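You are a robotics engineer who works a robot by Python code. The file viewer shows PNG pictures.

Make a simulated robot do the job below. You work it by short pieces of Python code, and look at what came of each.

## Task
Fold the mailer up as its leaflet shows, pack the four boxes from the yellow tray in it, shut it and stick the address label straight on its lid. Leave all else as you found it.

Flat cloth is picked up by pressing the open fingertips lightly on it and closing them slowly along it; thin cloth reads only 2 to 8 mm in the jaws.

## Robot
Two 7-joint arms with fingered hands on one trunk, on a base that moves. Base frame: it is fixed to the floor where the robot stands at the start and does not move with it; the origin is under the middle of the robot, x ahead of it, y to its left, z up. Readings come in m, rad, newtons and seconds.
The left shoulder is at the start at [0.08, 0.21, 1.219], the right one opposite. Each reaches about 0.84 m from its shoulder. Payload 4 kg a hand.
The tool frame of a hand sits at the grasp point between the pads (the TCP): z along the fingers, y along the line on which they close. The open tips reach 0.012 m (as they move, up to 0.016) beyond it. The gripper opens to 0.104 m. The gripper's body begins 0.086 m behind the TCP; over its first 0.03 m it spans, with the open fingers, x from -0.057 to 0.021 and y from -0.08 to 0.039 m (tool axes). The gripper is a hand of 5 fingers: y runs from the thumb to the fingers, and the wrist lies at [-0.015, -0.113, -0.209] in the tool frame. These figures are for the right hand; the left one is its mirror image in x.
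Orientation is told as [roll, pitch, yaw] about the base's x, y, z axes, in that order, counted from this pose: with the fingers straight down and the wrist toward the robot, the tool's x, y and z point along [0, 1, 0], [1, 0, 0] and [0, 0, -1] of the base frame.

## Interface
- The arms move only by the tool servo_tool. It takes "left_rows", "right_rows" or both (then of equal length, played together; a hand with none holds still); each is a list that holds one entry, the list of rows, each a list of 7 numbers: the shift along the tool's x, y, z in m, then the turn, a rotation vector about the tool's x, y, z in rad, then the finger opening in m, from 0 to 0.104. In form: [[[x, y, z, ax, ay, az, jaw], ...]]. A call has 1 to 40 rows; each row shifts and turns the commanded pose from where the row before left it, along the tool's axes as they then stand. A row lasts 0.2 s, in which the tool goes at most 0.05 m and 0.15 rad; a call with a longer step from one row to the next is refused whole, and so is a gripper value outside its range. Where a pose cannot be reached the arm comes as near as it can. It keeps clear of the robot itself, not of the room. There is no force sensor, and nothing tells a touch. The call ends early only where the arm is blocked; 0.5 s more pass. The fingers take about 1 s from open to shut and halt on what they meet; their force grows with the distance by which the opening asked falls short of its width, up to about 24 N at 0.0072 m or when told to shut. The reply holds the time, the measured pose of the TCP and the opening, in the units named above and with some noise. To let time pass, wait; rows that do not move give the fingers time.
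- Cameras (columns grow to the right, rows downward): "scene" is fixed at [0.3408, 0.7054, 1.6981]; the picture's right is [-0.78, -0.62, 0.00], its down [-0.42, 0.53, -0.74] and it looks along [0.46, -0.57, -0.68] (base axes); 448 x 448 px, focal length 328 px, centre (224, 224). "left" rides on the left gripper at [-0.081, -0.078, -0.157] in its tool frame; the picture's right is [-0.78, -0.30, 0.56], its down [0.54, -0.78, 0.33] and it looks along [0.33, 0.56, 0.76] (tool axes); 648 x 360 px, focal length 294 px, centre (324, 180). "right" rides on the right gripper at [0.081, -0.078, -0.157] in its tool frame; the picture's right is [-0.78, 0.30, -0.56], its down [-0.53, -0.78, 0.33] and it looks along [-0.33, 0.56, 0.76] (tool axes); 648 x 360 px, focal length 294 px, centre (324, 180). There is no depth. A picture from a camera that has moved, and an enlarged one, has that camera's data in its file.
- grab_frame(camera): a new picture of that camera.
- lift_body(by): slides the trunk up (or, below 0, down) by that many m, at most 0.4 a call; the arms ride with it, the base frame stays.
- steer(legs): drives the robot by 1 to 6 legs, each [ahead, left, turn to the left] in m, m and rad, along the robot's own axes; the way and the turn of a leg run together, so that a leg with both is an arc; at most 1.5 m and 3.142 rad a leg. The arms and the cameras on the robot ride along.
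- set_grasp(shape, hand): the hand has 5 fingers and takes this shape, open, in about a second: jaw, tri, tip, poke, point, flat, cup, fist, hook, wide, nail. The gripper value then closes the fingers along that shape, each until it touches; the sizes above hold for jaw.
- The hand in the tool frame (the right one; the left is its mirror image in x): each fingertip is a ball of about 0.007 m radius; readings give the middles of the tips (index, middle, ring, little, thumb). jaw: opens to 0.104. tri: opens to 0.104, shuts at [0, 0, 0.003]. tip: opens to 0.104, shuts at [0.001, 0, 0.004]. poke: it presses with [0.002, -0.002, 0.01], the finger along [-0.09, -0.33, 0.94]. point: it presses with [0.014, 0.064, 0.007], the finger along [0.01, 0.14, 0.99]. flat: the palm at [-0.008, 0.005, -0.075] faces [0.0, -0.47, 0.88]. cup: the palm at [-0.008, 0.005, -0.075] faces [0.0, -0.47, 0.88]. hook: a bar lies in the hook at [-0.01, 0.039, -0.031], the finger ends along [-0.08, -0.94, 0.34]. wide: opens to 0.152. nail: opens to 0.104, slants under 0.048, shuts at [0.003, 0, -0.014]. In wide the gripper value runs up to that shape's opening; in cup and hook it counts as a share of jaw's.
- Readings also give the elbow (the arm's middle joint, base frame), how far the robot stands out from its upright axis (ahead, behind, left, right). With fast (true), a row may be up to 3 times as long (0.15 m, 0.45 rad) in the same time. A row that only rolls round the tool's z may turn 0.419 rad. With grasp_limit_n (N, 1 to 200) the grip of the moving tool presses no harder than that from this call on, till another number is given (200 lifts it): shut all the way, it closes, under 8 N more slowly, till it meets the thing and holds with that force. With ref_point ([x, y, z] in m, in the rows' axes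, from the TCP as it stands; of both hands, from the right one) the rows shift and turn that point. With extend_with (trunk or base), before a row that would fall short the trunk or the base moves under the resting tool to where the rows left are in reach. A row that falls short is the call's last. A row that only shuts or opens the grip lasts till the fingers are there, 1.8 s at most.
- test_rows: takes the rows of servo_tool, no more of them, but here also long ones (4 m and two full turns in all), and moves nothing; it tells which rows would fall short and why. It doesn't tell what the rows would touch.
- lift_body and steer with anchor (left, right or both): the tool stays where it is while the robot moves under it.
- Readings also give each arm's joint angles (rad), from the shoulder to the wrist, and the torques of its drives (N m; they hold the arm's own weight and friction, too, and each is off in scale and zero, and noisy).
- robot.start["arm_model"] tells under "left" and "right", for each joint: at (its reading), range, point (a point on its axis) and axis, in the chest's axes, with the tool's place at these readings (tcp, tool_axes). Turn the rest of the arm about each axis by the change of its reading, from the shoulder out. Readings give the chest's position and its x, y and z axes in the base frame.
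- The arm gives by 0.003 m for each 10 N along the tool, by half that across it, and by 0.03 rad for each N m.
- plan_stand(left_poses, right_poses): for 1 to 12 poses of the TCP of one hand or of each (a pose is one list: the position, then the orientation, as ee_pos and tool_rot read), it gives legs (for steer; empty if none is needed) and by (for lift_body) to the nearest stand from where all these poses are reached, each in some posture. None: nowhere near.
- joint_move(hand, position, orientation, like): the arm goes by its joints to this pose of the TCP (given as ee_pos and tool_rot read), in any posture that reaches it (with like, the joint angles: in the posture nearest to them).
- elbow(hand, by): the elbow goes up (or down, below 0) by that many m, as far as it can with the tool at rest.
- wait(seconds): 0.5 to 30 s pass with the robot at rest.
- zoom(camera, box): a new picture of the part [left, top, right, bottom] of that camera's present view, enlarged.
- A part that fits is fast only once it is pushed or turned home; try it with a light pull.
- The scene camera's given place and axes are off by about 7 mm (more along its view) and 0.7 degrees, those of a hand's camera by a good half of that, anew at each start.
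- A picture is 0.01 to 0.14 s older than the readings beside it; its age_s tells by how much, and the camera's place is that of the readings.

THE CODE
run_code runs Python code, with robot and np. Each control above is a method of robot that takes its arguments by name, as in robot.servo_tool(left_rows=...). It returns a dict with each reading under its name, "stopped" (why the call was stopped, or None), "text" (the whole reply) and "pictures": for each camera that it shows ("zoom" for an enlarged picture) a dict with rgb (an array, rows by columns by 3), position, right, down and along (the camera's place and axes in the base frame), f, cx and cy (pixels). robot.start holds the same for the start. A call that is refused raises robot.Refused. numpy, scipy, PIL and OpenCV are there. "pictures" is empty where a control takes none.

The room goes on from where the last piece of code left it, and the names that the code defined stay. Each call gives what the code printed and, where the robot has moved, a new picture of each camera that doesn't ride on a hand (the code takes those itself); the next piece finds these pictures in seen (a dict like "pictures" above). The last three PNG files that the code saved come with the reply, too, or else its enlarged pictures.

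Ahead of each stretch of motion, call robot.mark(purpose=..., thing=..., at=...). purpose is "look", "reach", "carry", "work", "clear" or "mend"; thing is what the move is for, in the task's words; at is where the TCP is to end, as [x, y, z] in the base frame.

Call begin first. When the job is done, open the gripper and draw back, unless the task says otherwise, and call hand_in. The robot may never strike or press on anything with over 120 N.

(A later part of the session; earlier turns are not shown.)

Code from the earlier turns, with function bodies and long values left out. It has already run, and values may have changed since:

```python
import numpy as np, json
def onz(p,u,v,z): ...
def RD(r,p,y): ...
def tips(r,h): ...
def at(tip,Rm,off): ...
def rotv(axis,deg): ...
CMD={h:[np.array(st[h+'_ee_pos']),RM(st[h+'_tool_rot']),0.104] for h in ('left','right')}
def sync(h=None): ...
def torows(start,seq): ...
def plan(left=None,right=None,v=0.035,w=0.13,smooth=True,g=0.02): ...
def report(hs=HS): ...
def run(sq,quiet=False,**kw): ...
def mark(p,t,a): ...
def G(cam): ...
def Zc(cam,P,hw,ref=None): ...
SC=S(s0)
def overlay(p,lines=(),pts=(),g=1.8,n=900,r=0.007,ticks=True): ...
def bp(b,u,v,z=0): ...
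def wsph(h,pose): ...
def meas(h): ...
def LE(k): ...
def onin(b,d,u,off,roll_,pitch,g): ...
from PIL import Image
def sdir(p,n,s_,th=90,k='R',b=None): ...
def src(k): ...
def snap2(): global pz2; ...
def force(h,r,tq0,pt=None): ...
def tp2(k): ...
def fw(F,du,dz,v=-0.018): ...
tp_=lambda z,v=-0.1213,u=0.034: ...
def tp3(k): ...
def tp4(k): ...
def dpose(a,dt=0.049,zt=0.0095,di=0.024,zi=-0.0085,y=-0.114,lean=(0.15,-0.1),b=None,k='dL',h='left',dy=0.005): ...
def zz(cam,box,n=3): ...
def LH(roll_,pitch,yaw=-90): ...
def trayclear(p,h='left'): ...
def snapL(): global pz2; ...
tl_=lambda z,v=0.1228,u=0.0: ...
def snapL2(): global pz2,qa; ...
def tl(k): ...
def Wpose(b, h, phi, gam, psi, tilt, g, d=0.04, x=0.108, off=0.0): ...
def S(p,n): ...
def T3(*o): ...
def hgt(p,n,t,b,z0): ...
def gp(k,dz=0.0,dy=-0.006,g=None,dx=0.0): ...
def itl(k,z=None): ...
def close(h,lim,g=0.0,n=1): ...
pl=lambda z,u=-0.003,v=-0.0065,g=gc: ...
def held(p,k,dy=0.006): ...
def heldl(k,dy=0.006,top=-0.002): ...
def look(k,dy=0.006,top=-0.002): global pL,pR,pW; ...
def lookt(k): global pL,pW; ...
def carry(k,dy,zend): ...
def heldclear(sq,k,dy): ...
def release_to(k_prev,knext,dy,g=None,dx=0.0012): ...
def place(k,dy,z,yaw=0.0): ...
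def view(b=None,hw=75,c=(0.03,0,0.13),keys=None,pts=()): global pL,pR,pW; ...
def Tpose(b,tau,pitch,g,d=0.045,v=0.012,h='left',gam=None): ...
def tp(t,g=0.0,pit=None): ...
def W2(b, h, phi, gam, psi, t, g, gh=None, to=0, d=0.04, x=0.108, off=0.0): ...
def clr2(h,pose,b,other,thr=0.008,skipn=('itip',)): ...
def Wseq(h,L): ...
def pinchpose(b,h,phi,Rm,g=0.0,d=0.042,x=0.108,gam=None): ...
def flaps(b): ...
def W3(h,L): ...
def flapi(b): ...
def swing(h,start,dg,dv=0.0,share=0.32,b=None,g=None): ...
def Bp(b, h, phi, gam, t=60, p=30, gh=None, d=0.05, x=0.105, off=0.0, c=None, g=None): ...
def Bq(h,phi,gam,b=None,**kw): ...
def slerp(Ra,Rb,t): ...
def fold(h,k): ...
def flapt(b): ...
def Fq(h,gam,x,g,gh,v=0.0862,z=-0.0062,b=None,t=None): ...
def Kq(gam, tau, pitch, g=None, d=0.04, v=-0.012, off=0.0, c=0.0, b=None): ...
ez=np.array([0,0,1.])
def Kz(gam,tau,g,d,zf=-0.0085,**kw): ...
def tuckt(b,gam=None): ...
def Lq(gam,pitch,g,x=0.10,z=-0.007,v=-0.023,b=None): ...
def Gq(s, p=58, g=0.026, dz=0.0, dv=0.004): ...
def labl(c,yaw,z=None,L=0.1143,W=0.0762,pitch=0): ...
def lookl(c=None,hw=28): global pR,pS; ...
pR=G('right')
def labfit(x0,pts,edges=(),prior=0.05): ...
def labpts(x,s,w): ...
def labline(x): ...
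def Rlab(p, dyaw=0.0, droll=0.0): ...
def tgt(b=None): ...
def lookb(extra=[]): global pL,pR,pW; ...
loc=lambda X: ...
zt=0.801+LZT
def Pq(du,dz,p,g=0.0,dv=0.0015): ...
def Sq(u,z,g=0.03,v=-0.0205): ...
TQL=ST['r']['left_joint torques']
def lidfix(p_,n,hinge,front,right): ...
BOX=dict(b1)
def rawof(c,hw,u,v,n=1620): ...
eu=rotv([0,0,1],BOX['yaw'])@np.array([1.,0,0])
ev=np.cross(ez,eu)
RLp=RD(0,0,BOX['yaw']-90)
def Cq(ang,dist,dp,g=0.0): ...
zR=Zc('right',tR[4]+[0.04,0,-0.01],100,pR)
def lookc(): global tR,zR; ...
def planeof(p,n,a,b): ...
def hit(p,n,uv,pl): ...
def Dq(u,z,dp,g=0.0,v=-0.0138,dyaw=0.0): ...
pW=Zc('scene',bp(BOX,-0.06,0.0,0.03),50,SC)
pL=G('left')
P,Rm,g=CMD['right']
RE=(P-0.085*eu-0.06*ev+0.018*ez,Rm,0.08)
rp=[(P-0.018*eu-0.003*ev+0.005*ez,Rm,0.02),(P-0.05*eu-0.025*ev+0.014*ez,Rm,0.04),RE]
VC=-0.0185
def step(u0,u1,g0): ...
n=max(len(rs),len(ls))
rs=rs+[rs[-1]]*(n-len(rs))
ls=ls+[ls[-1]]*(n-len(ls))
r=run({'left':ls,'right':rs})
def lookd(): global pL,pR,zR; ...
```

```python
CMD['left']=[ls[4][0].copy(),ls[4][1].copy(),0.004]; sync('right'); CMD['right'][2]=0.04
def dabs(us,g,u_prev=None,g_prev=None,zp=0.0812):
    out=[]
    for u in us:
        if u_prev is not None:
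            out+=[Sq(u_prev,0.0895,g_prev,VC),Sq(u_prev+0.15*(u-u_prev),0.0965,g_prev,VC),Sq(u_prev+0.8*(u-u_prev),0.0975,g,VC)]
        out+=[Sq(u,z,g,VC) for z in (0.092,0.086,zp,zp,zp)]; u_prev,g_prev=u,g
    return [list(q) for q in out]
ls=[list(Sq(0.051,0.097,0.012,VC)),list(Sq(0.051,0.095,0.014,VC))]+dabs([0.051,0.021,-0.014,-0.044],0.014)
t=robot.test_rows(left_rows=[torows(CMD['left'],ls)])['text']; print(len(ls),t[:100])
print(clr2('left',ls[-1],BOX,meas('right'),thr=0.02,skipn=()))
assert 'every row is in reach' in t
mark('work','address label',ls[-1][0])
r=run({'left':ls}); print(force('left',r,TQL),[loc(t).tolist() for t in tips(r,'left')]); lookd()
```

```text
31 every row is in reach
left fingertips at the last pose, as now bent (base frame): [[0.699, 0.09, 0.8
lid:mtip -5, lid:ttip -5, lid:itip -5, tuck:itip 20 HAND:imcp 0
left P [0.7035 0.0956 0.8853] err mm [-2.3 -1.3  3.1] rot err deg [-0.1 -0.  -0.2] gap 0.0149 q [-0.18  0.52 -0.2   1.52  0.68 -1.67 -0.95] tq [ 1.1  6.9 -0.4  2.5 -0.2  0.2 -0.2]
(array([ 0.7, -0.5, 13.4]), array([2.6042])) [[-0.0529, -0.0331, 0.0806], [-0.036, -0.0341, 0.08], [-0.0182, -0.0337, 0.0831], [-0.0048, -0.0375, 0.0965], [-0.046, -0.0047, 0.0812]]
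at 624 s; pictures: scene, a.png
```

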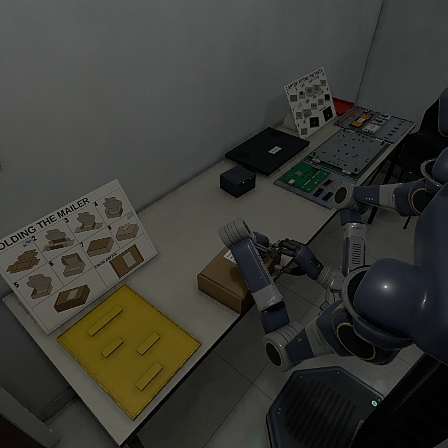

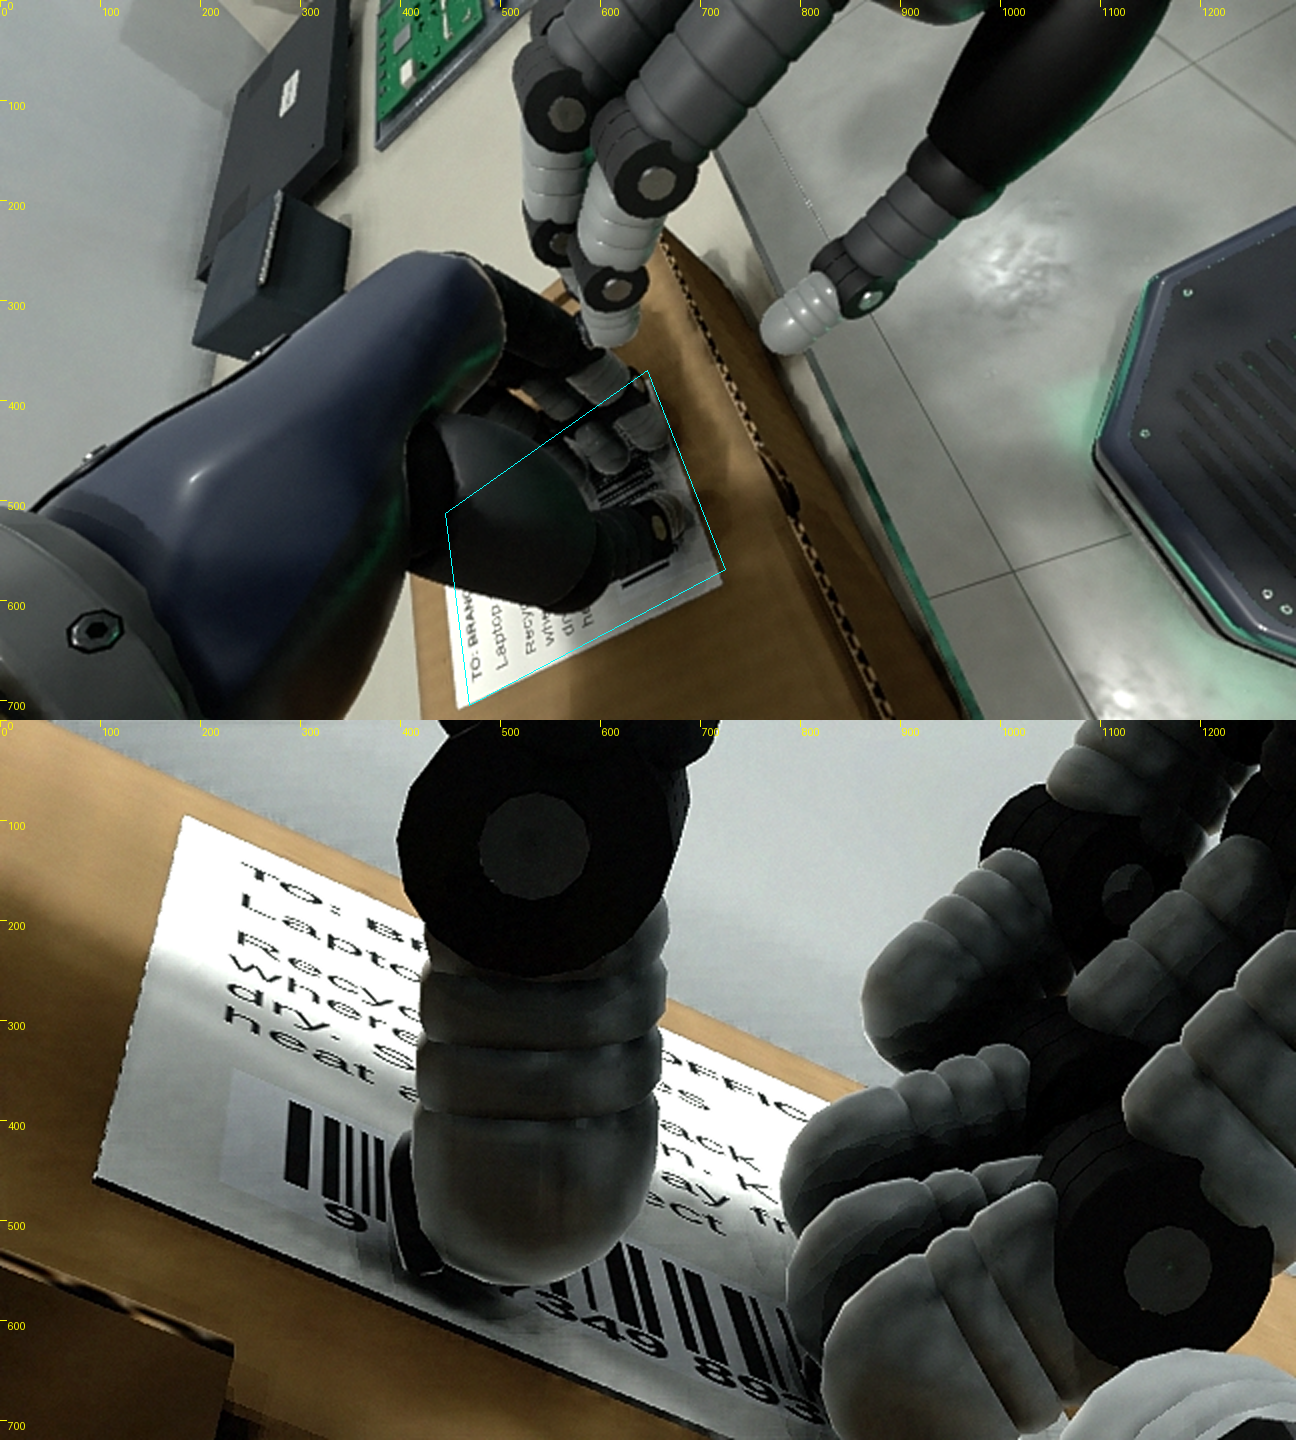

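```python
report(['right']); print(r['right_fingertips'])
def hh(lp_,rp_):
    a=wsph('left',lp_); b=wsph('right',rp_); out=[]
    for n1,c1,r1 in a:
        for n2,c2,r2 in b: out.append((round(float(np.linalg.norm(c1-c2)-r1-r2)*1000),n1,n2,r1,r2))
    return sorted(out)[:4]
print(hh(meas('left'),meas('right')))
P,Rm,g=CMD['right']
for nm,d,dp,dy in (('a',[-0.02,-0.10,0.02],0,0),('b',[0.0,-0.14,0.03],15,0),('c',[-0.02,-0.12,0.03],20,10),('d',[-0.04,-0.12,0.04],25,20),('e',[-0.04,-0.16,0.05],30,15)):
    R2=rotv(ez,dy)@rotv(ev,dp)@Rm; q=plan(right=[(P+0.3*np.array(d)+[-0.005,0,0],slerp(Rm,R2,0.45),0.05),(P+d,R2,0.08)],v=0.025)['right']
    print(nm,len(q),robot.test_rows(right_rows=[torows(CMD['right'],q)])['text'][:90].split('\n')[0],[hh(meas('left'),x)[0][0] for x in q],[clr2('right',x,BOX,None,thr=0.012,skipn=()) for x in q])
```

```text
right P [0.6502 0.0798 0.9218] err mm [ 0.1  0.  -0.3] rot err deg [0.  0.  0.2] gap 0.0412 q [ 0.43  0.86 -2.56  1.8   2.07  2.01 -1.04] tq [ 0.4  7.3  1.6  3.3 -0.7  0.8  0. ]
[[0.0063, 0.0283, 0.0038], [-0.0112, 0.0288, 0.0044], [-0.0277, 0.0305, 0.0011], [-0.0417, 0.0323, -0.0116], [0.0001, -0.0305, 0.0025]]
[(14, 'iprox', 'mtip', 0.009, 0.0072), (15, 'imcp', 'mtip', 0.012, 0.0072), (17, 'imcp', 'mdip', 0.012, 0.008), (17, 'iprox', 'rtip', 0.009, 0.0072)]
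a 7 right hand would fall short: row 1, 2, 3, 4, 5, 6, 7 (row 1: joint 3, 6 at its end (1 is a [17, 22, 29, 42, 58, 70, 76] [' ', ' ', ' ', ' ', ' ', ' ', ' ']
b 8 right hand would fall short: row 1, 2, 3, 4, 5, 6, 7, 8 (row 1: joint 3 at its end (1 is a [15, 17, 27, 43, 62, 83, 98, 106] [' ', ' ', ' ', ' ', ' ', ' ', ' ', ' ']
c 8 right hand would fall short: row 1, 2, 3, 4, 5, 6, 7, 8 (row 1: joint 3 at its end (1 is a [16, 19, 25, 36, 50, 66, 78, 84] [' ', ' ', ' ', ' ', ' ', ' ', ' ', ' ']
d 8 right hand would fall short: row 1, 2, 3, 4, 5, 6, 7, 8 (row 1: joint 3 at its end (1 is a [16, 21, 27, 38, 52, 68, 81, 87] [' ', ' ', ' ', ' ', ' ', ' ', ' ', ' ']
e 9 right hand would fall short: row 1, 2, 3, 4, 5, 6, 7, 8, 9 (row 1: joint 3 at its end (1 i [17, 21, 32, 48, 65, 84, 103, 118, 124] [' ', ' ', ' ', ' ', ' ', ' ', ' ', ' ', ' ']
at 624 s; pictures: scene
```

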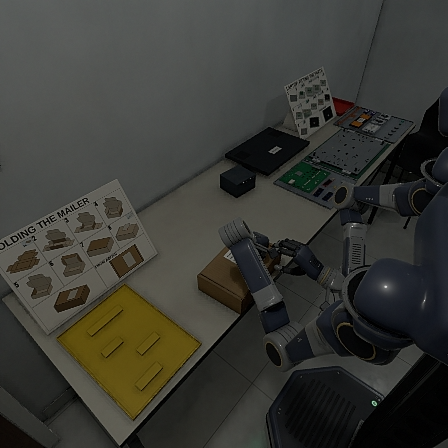

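```python
ls=[list(Sq(-0.044,z,g_,VC)) for z,g_ in ((0.087,0.014),(0.093,0.025),(0.095,0.045),(0.094,0.05))]+dabs([-0.044,-0.014,0.021,0.051],0.05)
t=robot.test_rows(left_rows=[torows(CMD['left'],ls)])['text']; print(len(ls),t[:60],min(hh(q,meas('right'))[0][0] for q in ls))
assert 'every row is in reach' in t and min(hh(q,meas('right'))[0][0] for q in ls)>6
mark('work','address label',ls[-1][0])
r=run({'left':ls}); print(force('left',r,TQL),[loc(t).tolist() for t in tips(r,'left')]); lookd()
```

```text
33 every row is in reach
left fingertips at the last pose, as n 15
left P [0.7993 0.1018 0.8898] err mm [-1.3 -1.8  7.6] rot err deg [-0.2 -0.2 -0.5] gap 0.0504 q [-0.15  0.79 -0.17  1.08  0.72 -1.58 -1.1 ] tq [ 1.7  7.9 -0.3  2.4 -0.8  0.3 -0.3]
(array([-2. , -0.9, 11.8]), array([0.2562])) [[0.0435, -0.0533, 0.0862], [0.06, -0.052, 0.0854], [0.0769, -0.0519, 0.0877], [0.0916, -0.0552, 0.1019], [0.0502, 0.013, 0.0851]]
at 631 s; pictures: scene, a.png
```

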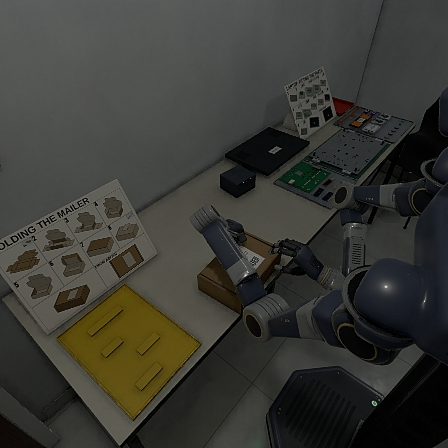

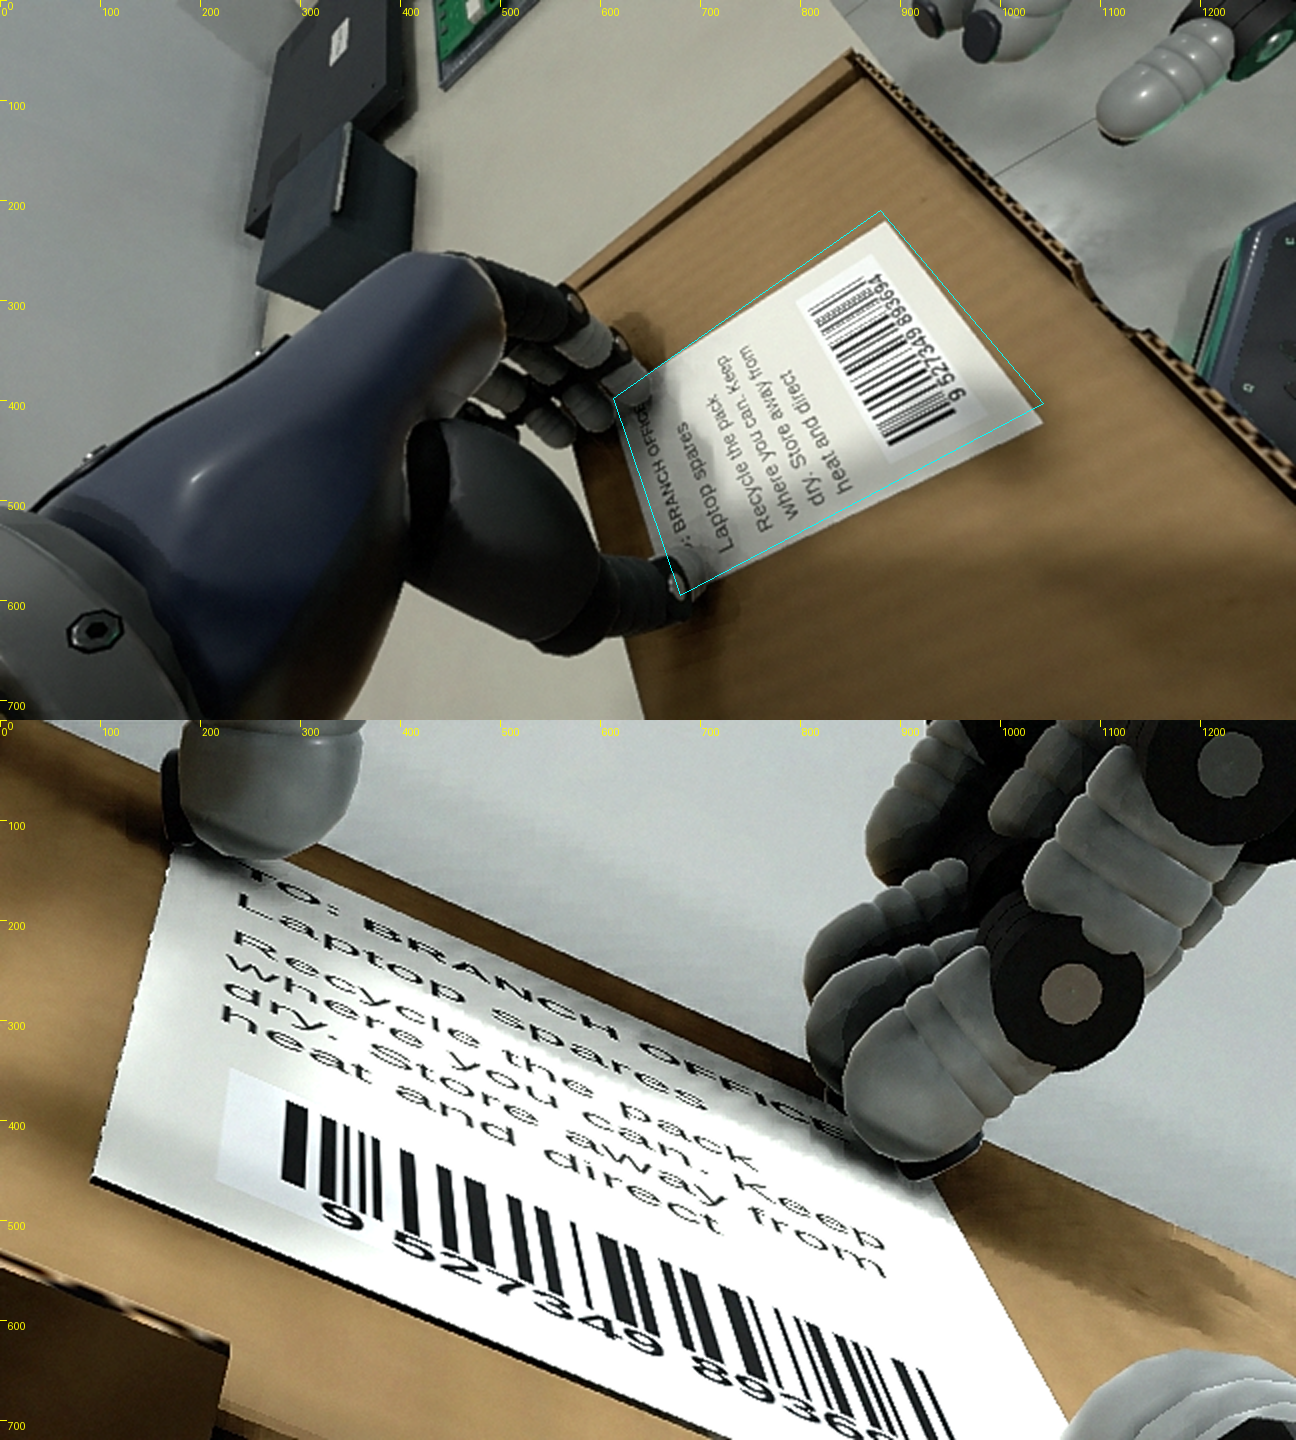

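```python
pR0=pR; zR0=zR; pL0=pL
BOXZ=[int(x) for x in (0,0,0,0)]
mark('mend','mailer',Sq(0.091,0.0848,0.05,VC)[0])
ls=[list(Sq(u,z,0.05,VC)) for u,z in ((0.051,0.083),(0.051,0.0846),(0.053,0.0848),(0.0555,0.0848),(0.058,0.0848))]
r=run({'left':ls}); print(force('left',r,TQL),[loc(t).tolist() for t in tips(r,'left')])
pL=G('left'); pR=G('right'); zR=Zc('right',bp(BOX,0,-0.02,0.08),56,pR0)
Image.fromarray(np.vstack([overlay(pL0,[],[],n=1296,g=1.6),overlay(pL,[],[],n=1296,g=1.6)])).save('a.png')
Image.fromarray(np.vstack([overlay(zR0,[],[],n=1296,g=2.2),overlay(zR,[],[],n=1296,g=2.2)])).save('b.png')
```

```text
left P [0.8061 0.1027 0.8894] err mm [-1.5 -1.3  3.6] rot err deg [-0.3 -0.  -0.3] gap 0.0494 q [-0.15  0.81 -0.17  1.04  0.73 -1.58 -1.12] tq [ 2.2 10.4  0.3  4.2 -0.5  0.5 -0.2]
(array([-1.9, -2. ,  6.3]), array([0.4239])) [[0.0493, -0.0516, 0.0849], [0.0665, -0.0531, 0.0843], [0.0838, -0.0514, 0.0873], [0.0985, -0.0546, 0.1015], [0.0573, 0.0131, 0.0852]]
at 632 s; pictures: scene, a.png, b.png
```

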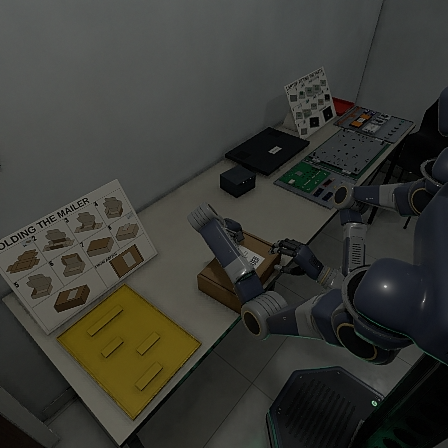

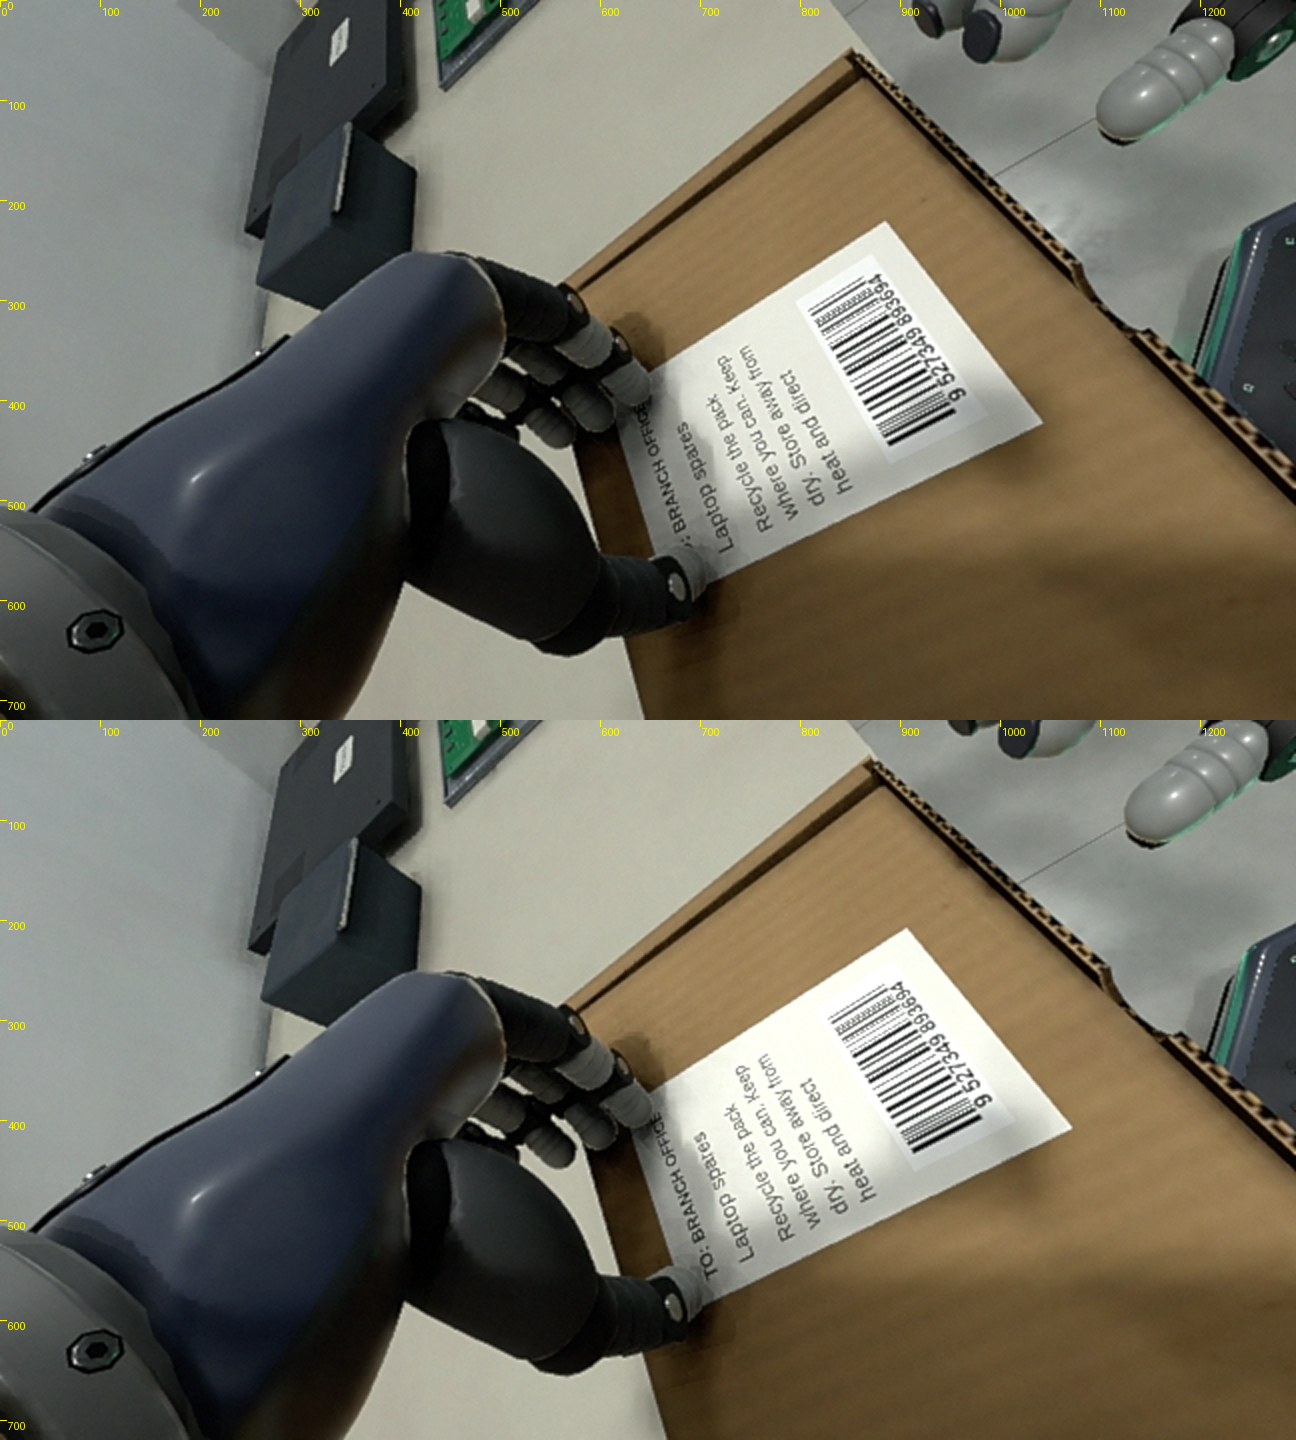

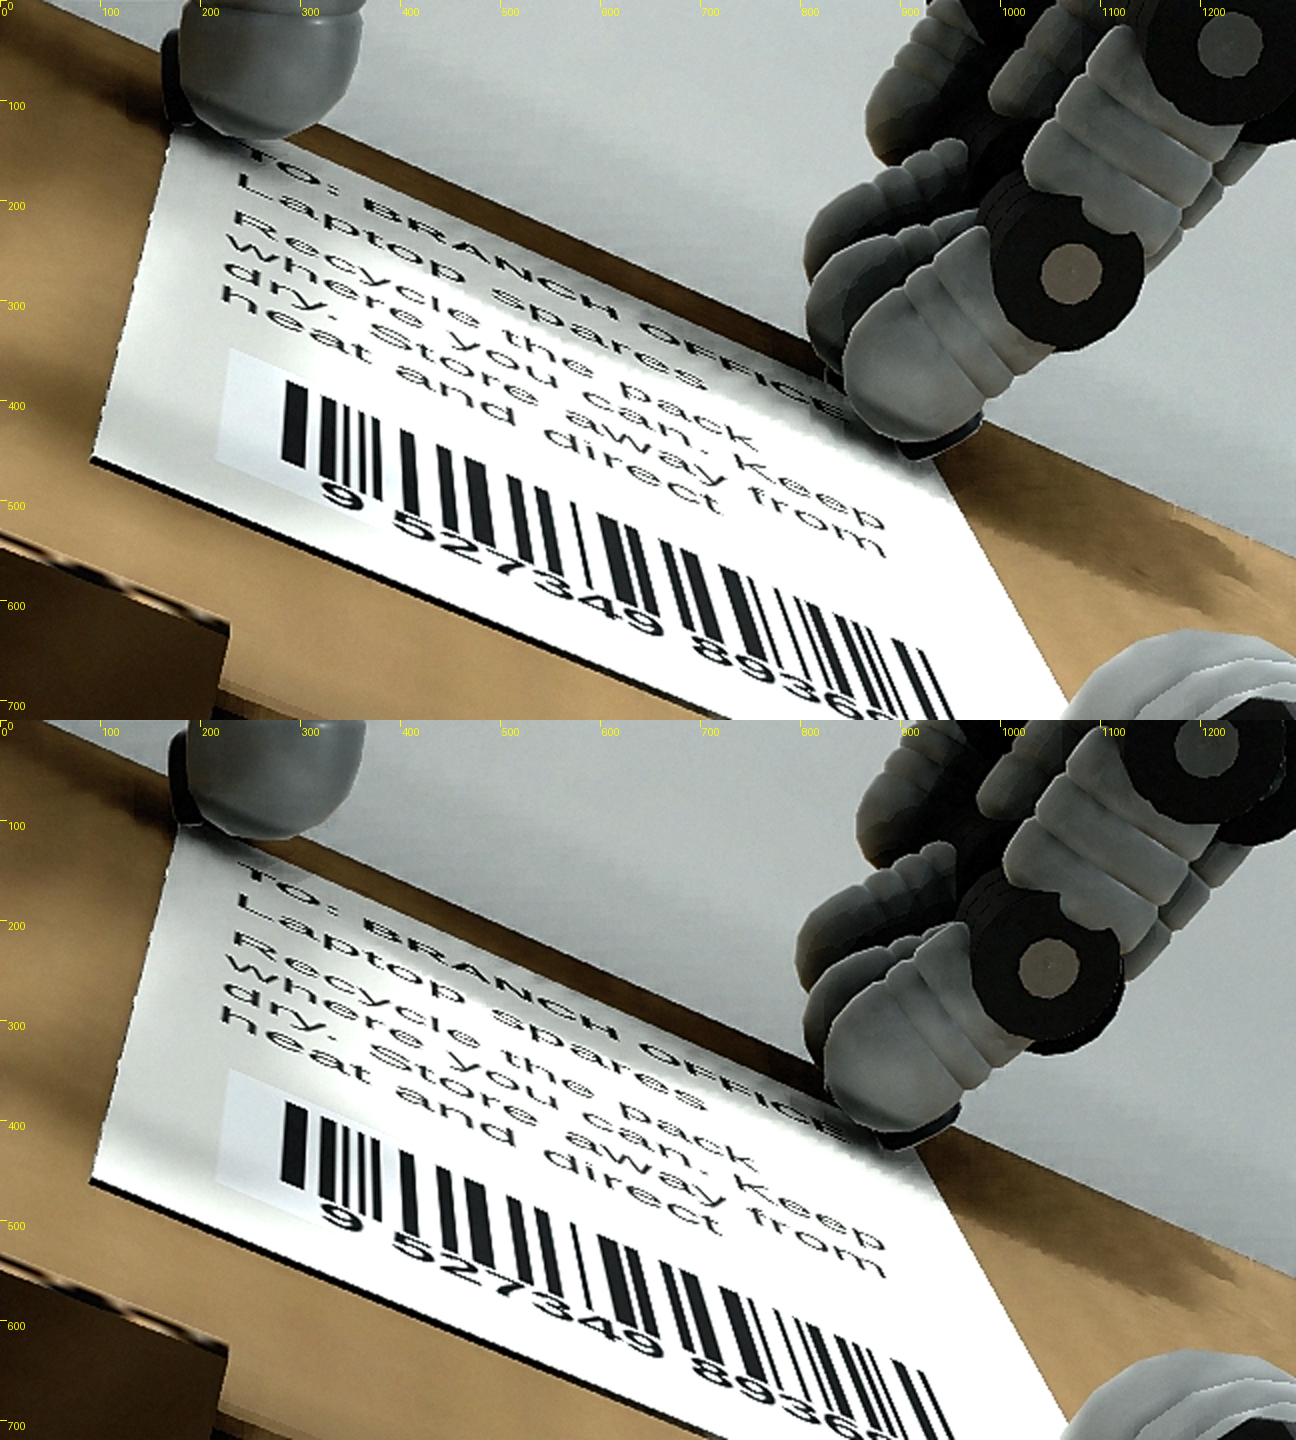

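```python
TH=np.array([0,-0.0578,0.0026]); RT=rotv(eu,-8)@RLp
def Tq(u,z,v=0.002,k=1.0,g=0.1):
    R_=slerp(RLp,RT,k); return [at(bp(BOX,u,v,z),R_,TH),R_,g]
P,Rm,g=CMD['left']; E=Tq(0.032,0.096)
ls=[[P+0.006*ez,Rm,0.05],[P+0.014*ez+0.1*(E[0]-P),slerp(Rm,RT,0.1),0.068],[P+0.012*ez+0.4*(E[0]-P),slerp(Rm,RT,0.4),0.088],[P+0.006*ez+0.75*(E[0]-P),slerp(Rm,RT,0.75),0.1],E,Tq(0.032,0.092),Tq(0.032,0.087),Tq(0.032,0.083),Tq(0.032,0.0805),Tq(0.034,0.0803),Tq(0.037,0.0803),Tq(0.040,0.0803)]
t=robot.test_rows(left_rows=[torows(CMD['left'],ls+[Tq(0.075,0.0803)])])['text']; print(t[:300]); print([clr2('left',q,BOX,meas('right'),thr=0.002,skipn=()) for q in ls])
assert 'every row is in reach' in t
mark('mend','mailer',Tq(0.075,0.0803)[0])
r=run({'left':ls}); print(force('left',r,TQL),[loc(t).tolist() for t in tips(r,'left')])
pL=G('left'); pR=G('right'); zR=Zc('right',bp(BOX,0,-0.02,0.08),56,pR0)
Image.fromarray(overlay(pL,[],[],n=1296,g=1.6)).save('a.png')
Image.fromarray(np.vstack([overlay(zR0,[],[],n=1296,g=2.2),overlay(zR,[],[],n=1296,g=2.2)])).save('b.png')
```

```text
every row is in reach
left fingertips at the last pose, as now bent (base frame): [[0.822, 0.036, 0.892], [0.839, 0.036, 0.892], [0.856, 0.038, 0.895], [0.87, 0.038, 0.909], [0.824, 0.101, 0.884]]
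[' ', ' ', ' ', ' ', ' ', ' ', ' ', 'lid:ttip -1 ', 'lid:ttip -4 ', 'lid:ttip -4 ', 'lid:ttip -4 ', 'lid:ttip -4 ']
left P [0.7871 0.0663 0.8928] err mm [-5.1 -0.2  0.9] rot err deg [ 0.5  0.2 -0.2] gap 0.0951 q [-0.2   0.74 -0.13  1.11  0.8  -1.51 -1.1 ] tq [ 1.9 10.9  0.4  4.7 -0.1  0.7 -0.4]
(array([-1.6, -1.2,  5. ]), array([1.0157])) [[0.0284, -0.1116, 0.0961], [0.0458, -0.1122, 0.0954], [0.0625, -0.1126, 0.0984], [0.0778, -0.1059, 0.117], [0.0326, 0.0036, 0.0824]]
at 635 s; pictures: scene, a.png, b.png
```

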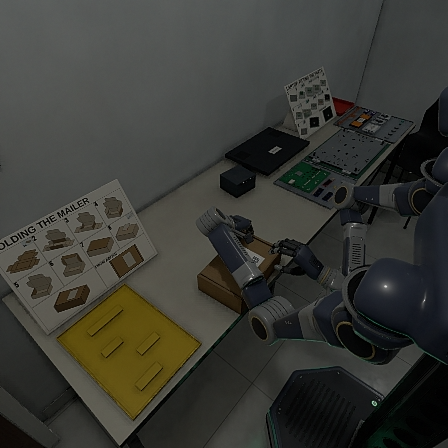

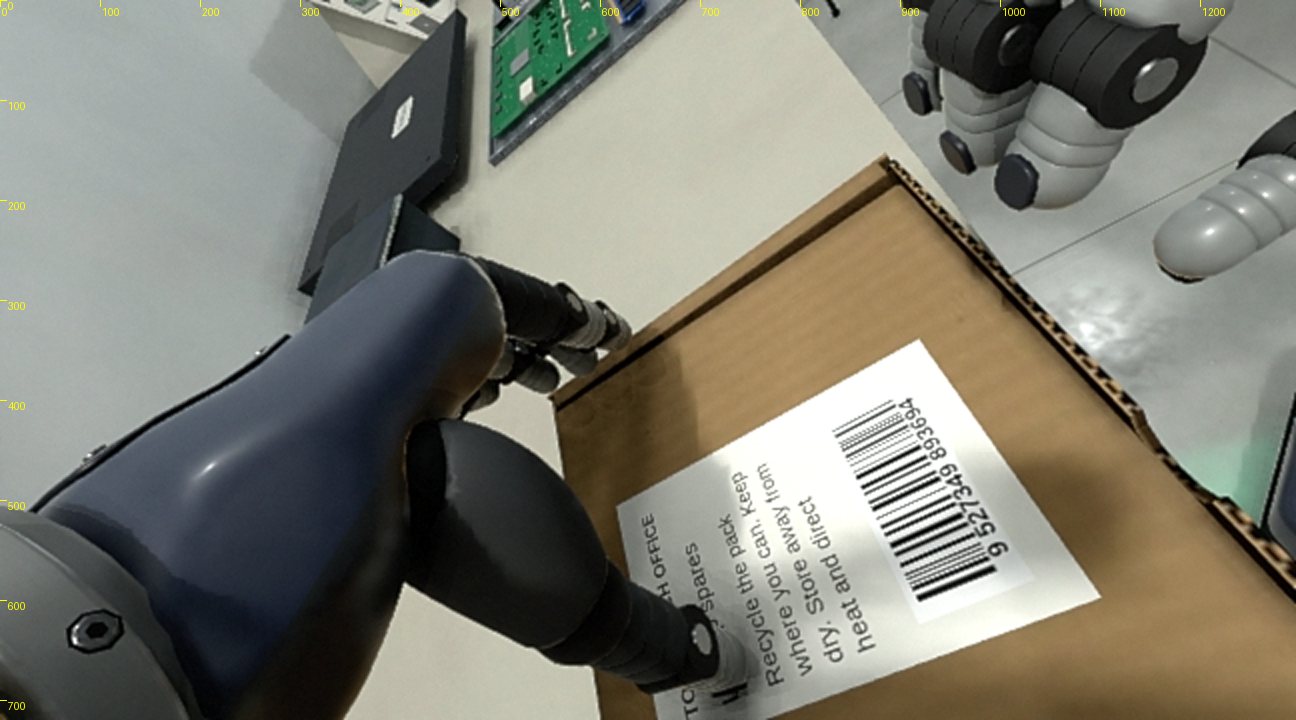

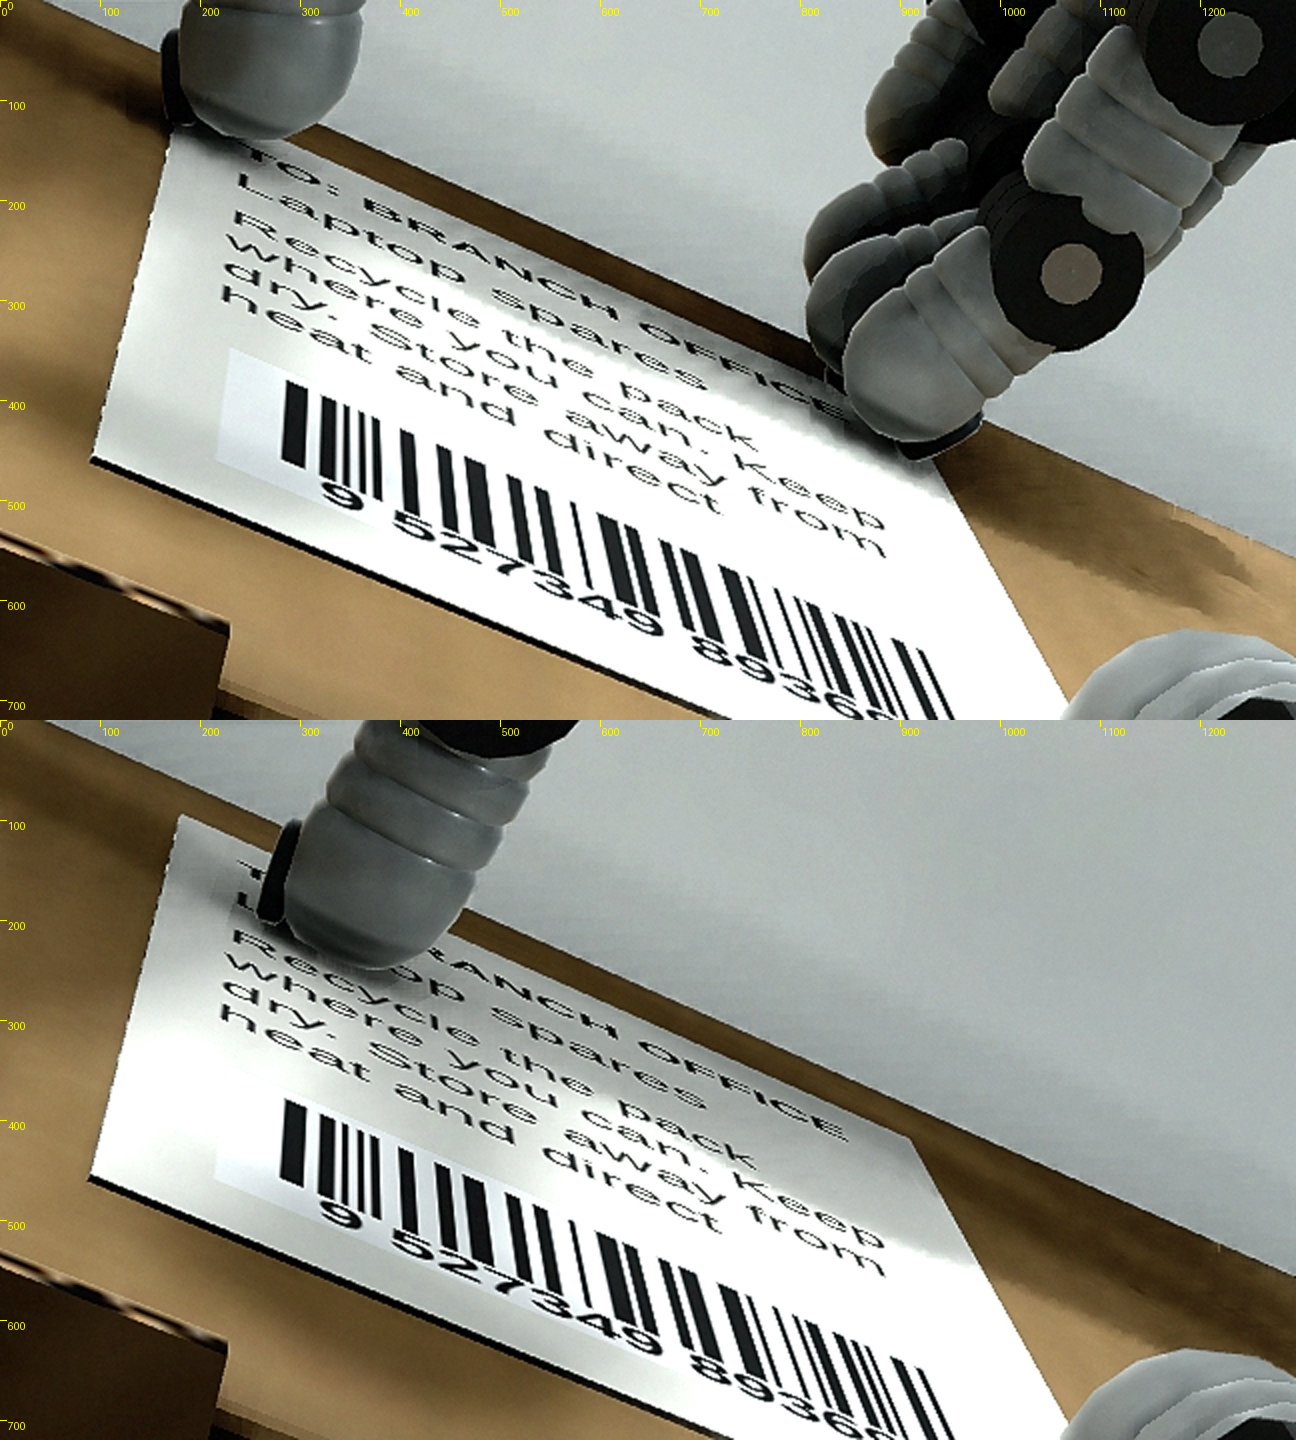

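```python
r=run({'left':[Tq(u,0.0803) for u in (0.043,0.046,0.049)]}); print(force('left',r,TQL),[loc(t).tolist() for t in tips(r,'left')])
pL=G('left'); pR=G('right'); zR=Zc('right',bp(BOX,0,-0.02,0.08),56,pR0)
Image.fromarray(overlay(pL,[],[],n=1296,g=1.6)).save('a.png')
Image.fromarray(np.vstack([overlay(zR0,[],[],n=1296,g=2.2),overlay(zR,[],[],n=1296,g=2.2)])).save('b.png')
```

```text
left P [0.7981 0.068  0.8936] err mm [-3.   0.9  1.7] rot err deg [ 0.7 -0.   0.1] gap 0.0933 q [-0.2   0.77 -0.13  1.07  0.8  -1.5  -1.11] tq [ 1.3 10.8  0.1  4.8  0.2  0.7 -0.4]
(array([-1.3, -0. ,  4.9]), array([1.0933])) [[0.0398, -0.1107, 0.0967], [0.0572, -0.1112, 0.096], [0.0739, -0.1116, 0.0991], [0.0891, -0.1048, 0.1178], [0.0463, 0.0004, 0.084]]
at 637 s; pictures: scene, a.png, b.png
```

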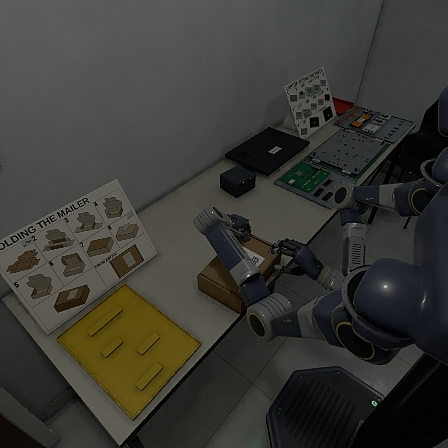

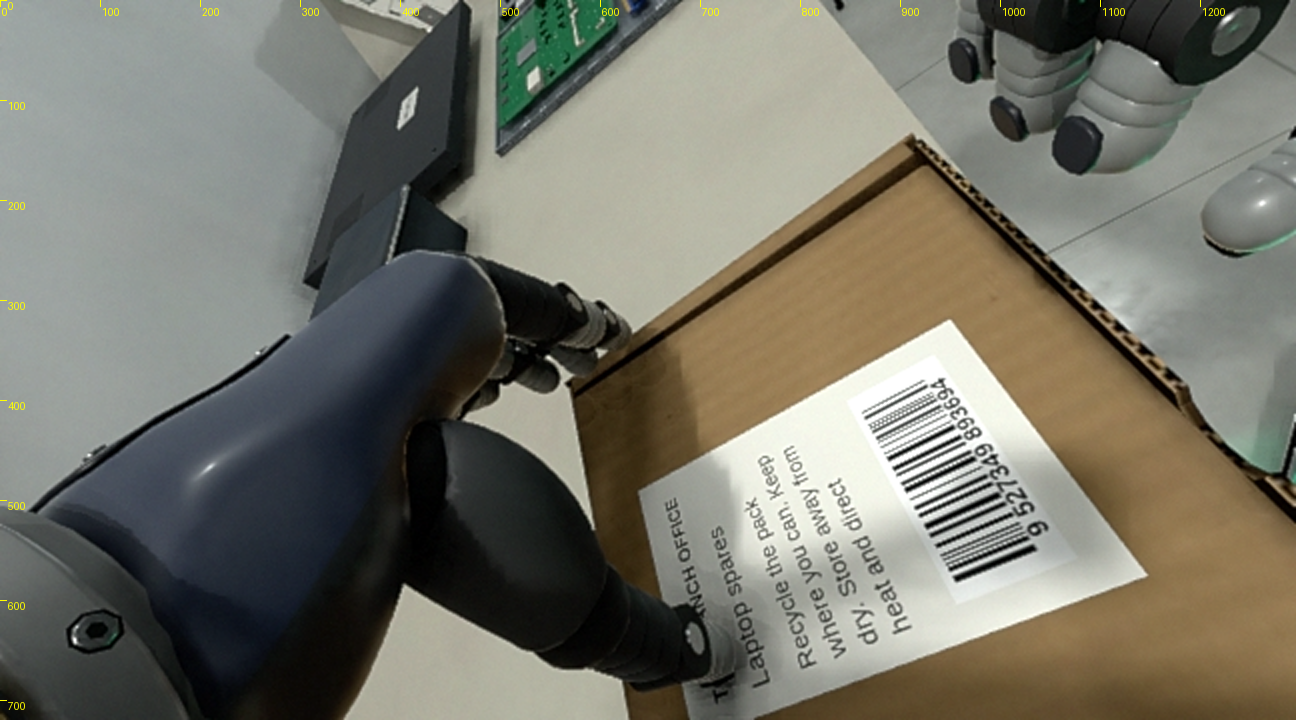

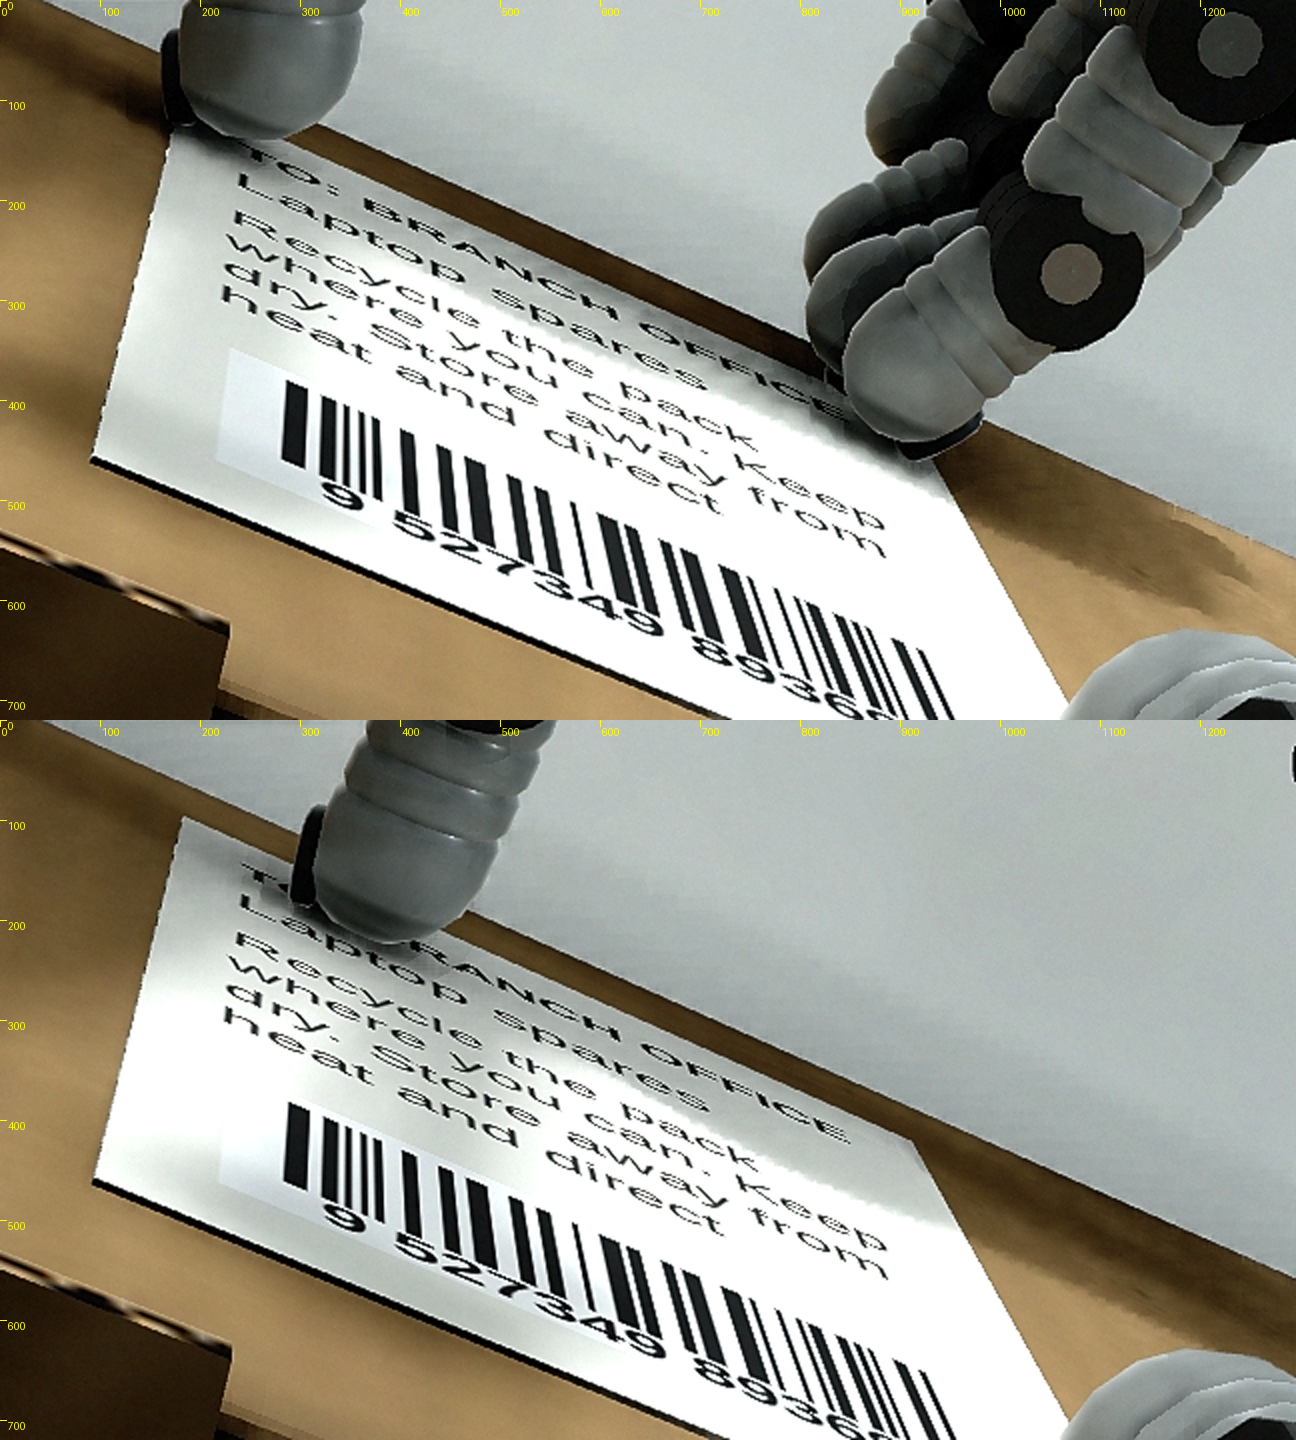

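```python
P,Rm,g=CMD['right']; THR=np.array([0,-0.0305,0.0025])
Rn=rotv(ez,5)@Rm
def Nq(u,z,v=0.004,g=0.04): return (at(bp(BOX,u,v,z),Rn,THR),Rn,g)
print(loc(P+Rm@THR))
rp=[(P+0.012*ev-0.012*ez+0.002*eu,slerp(Rm,Rn,0.4),0.04),Nq(-0.102,0.058,0.0),Nq(-0.092,0.052),Nq(-0.07,0.052),Nq(-0.050,0.052)]
PL,RL_,gL=CMD['left']
LE=(np.array([0.775,0.235,1.0]),RD(0,0,-80),0.1)
lp=[(PL+0.025*ez,RL_,0.1),(PL+[-0.005,0.05,0.07],slerp(RL_,LE[1],0.4),0.1),LE]
lsq=plan(left=lp,v=0.03)['left']; rsq=plan(right=rp,v=0.012)['right']
n=max(len(lsq),len(rsq)); lsq+=[lsq[-1]]*(n-len(lsq)); rsq+=[rsq[-1]]*(n-len(rsq)); print(n)
print(robot.test_rows(left_rows=[torows(CMD['left'],lsq)],right_rows=[torows(CMD['right'],rsq)])['text'][:500])
for a,b in zip(lsq,rsq):
    ut=loc(b[0]+b[1]@THR); sh=max(0,ut[0]+0.090); Bs=dict(BOX,x=BOX['x']+sh*eu[0],y=BOX['y']+sh*eu[1])
    print(ut,clr2('right',b,Bs,a,thr=0.012,skipn=()),'| min z',round(min(c[2]-r_ for n_,c,r_ in wsph('right',b) if c[0]+r_>0.64),3) if any(c[0]+r_>0.64 for n_,c,r_ in wsph('right',b)) else None)
```

```text
[-0.1119 -0.0299  0.0927]
11
every row is in reach
left fingertips at the last pose, as now bent (base frame): [[0.777, 0.177, 0.996], [0.794, 0.18, 0.995], [0.811, 0.182, 0.998], [0.825, 0.189, 1.017], [0.764, 0.289, 0.997]]
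right fingertips at the last pose, as now bent (base frame): [[0.725, 0.126, 0.907], [0.728, 0.109, 0.905], [0.729, 0.093, 0.906], [0.722, 0.076, 0.912], [0.7, 0.119, 0.854]]
[-0.1115 -0.0261  0.089 ]   | min z 0.883
[-0.1101 -0.019   0.0815]   | min z 0.876
[-0.1083 -0.012   0.0734]   | min z 0.868
[-0.1056 -0.0053  0.065 ]   | min z 0.859
[-0.1019  0.0001  0.0579] F:ttip 10  | min z 0.852
[-0.0934  0.0038  0.0522] F:ttip 1, tuck:ttip 6  | min z 0.846
[-0.0833  0.0042  0.052 ] F:ttip -2, tuck:ttip 2  | min z 0.846
[-0.0723  0.004   0.052 ] F:ttip -2, tuck:ttip 3  | min z 0.846
[-0.0617  0.004   0.052 ] F:ttip -2, tuck:ttip 2  | min z 0.846
[-0.0537  0.004   0.052 ] F:ttip -2, tuck:ttip 3  | min z 0.846
[-0.05   0.004  0.052] F:ttip -2, tuck:ttip 2  | min z 0.846
at 639 s; pictures: scene
```

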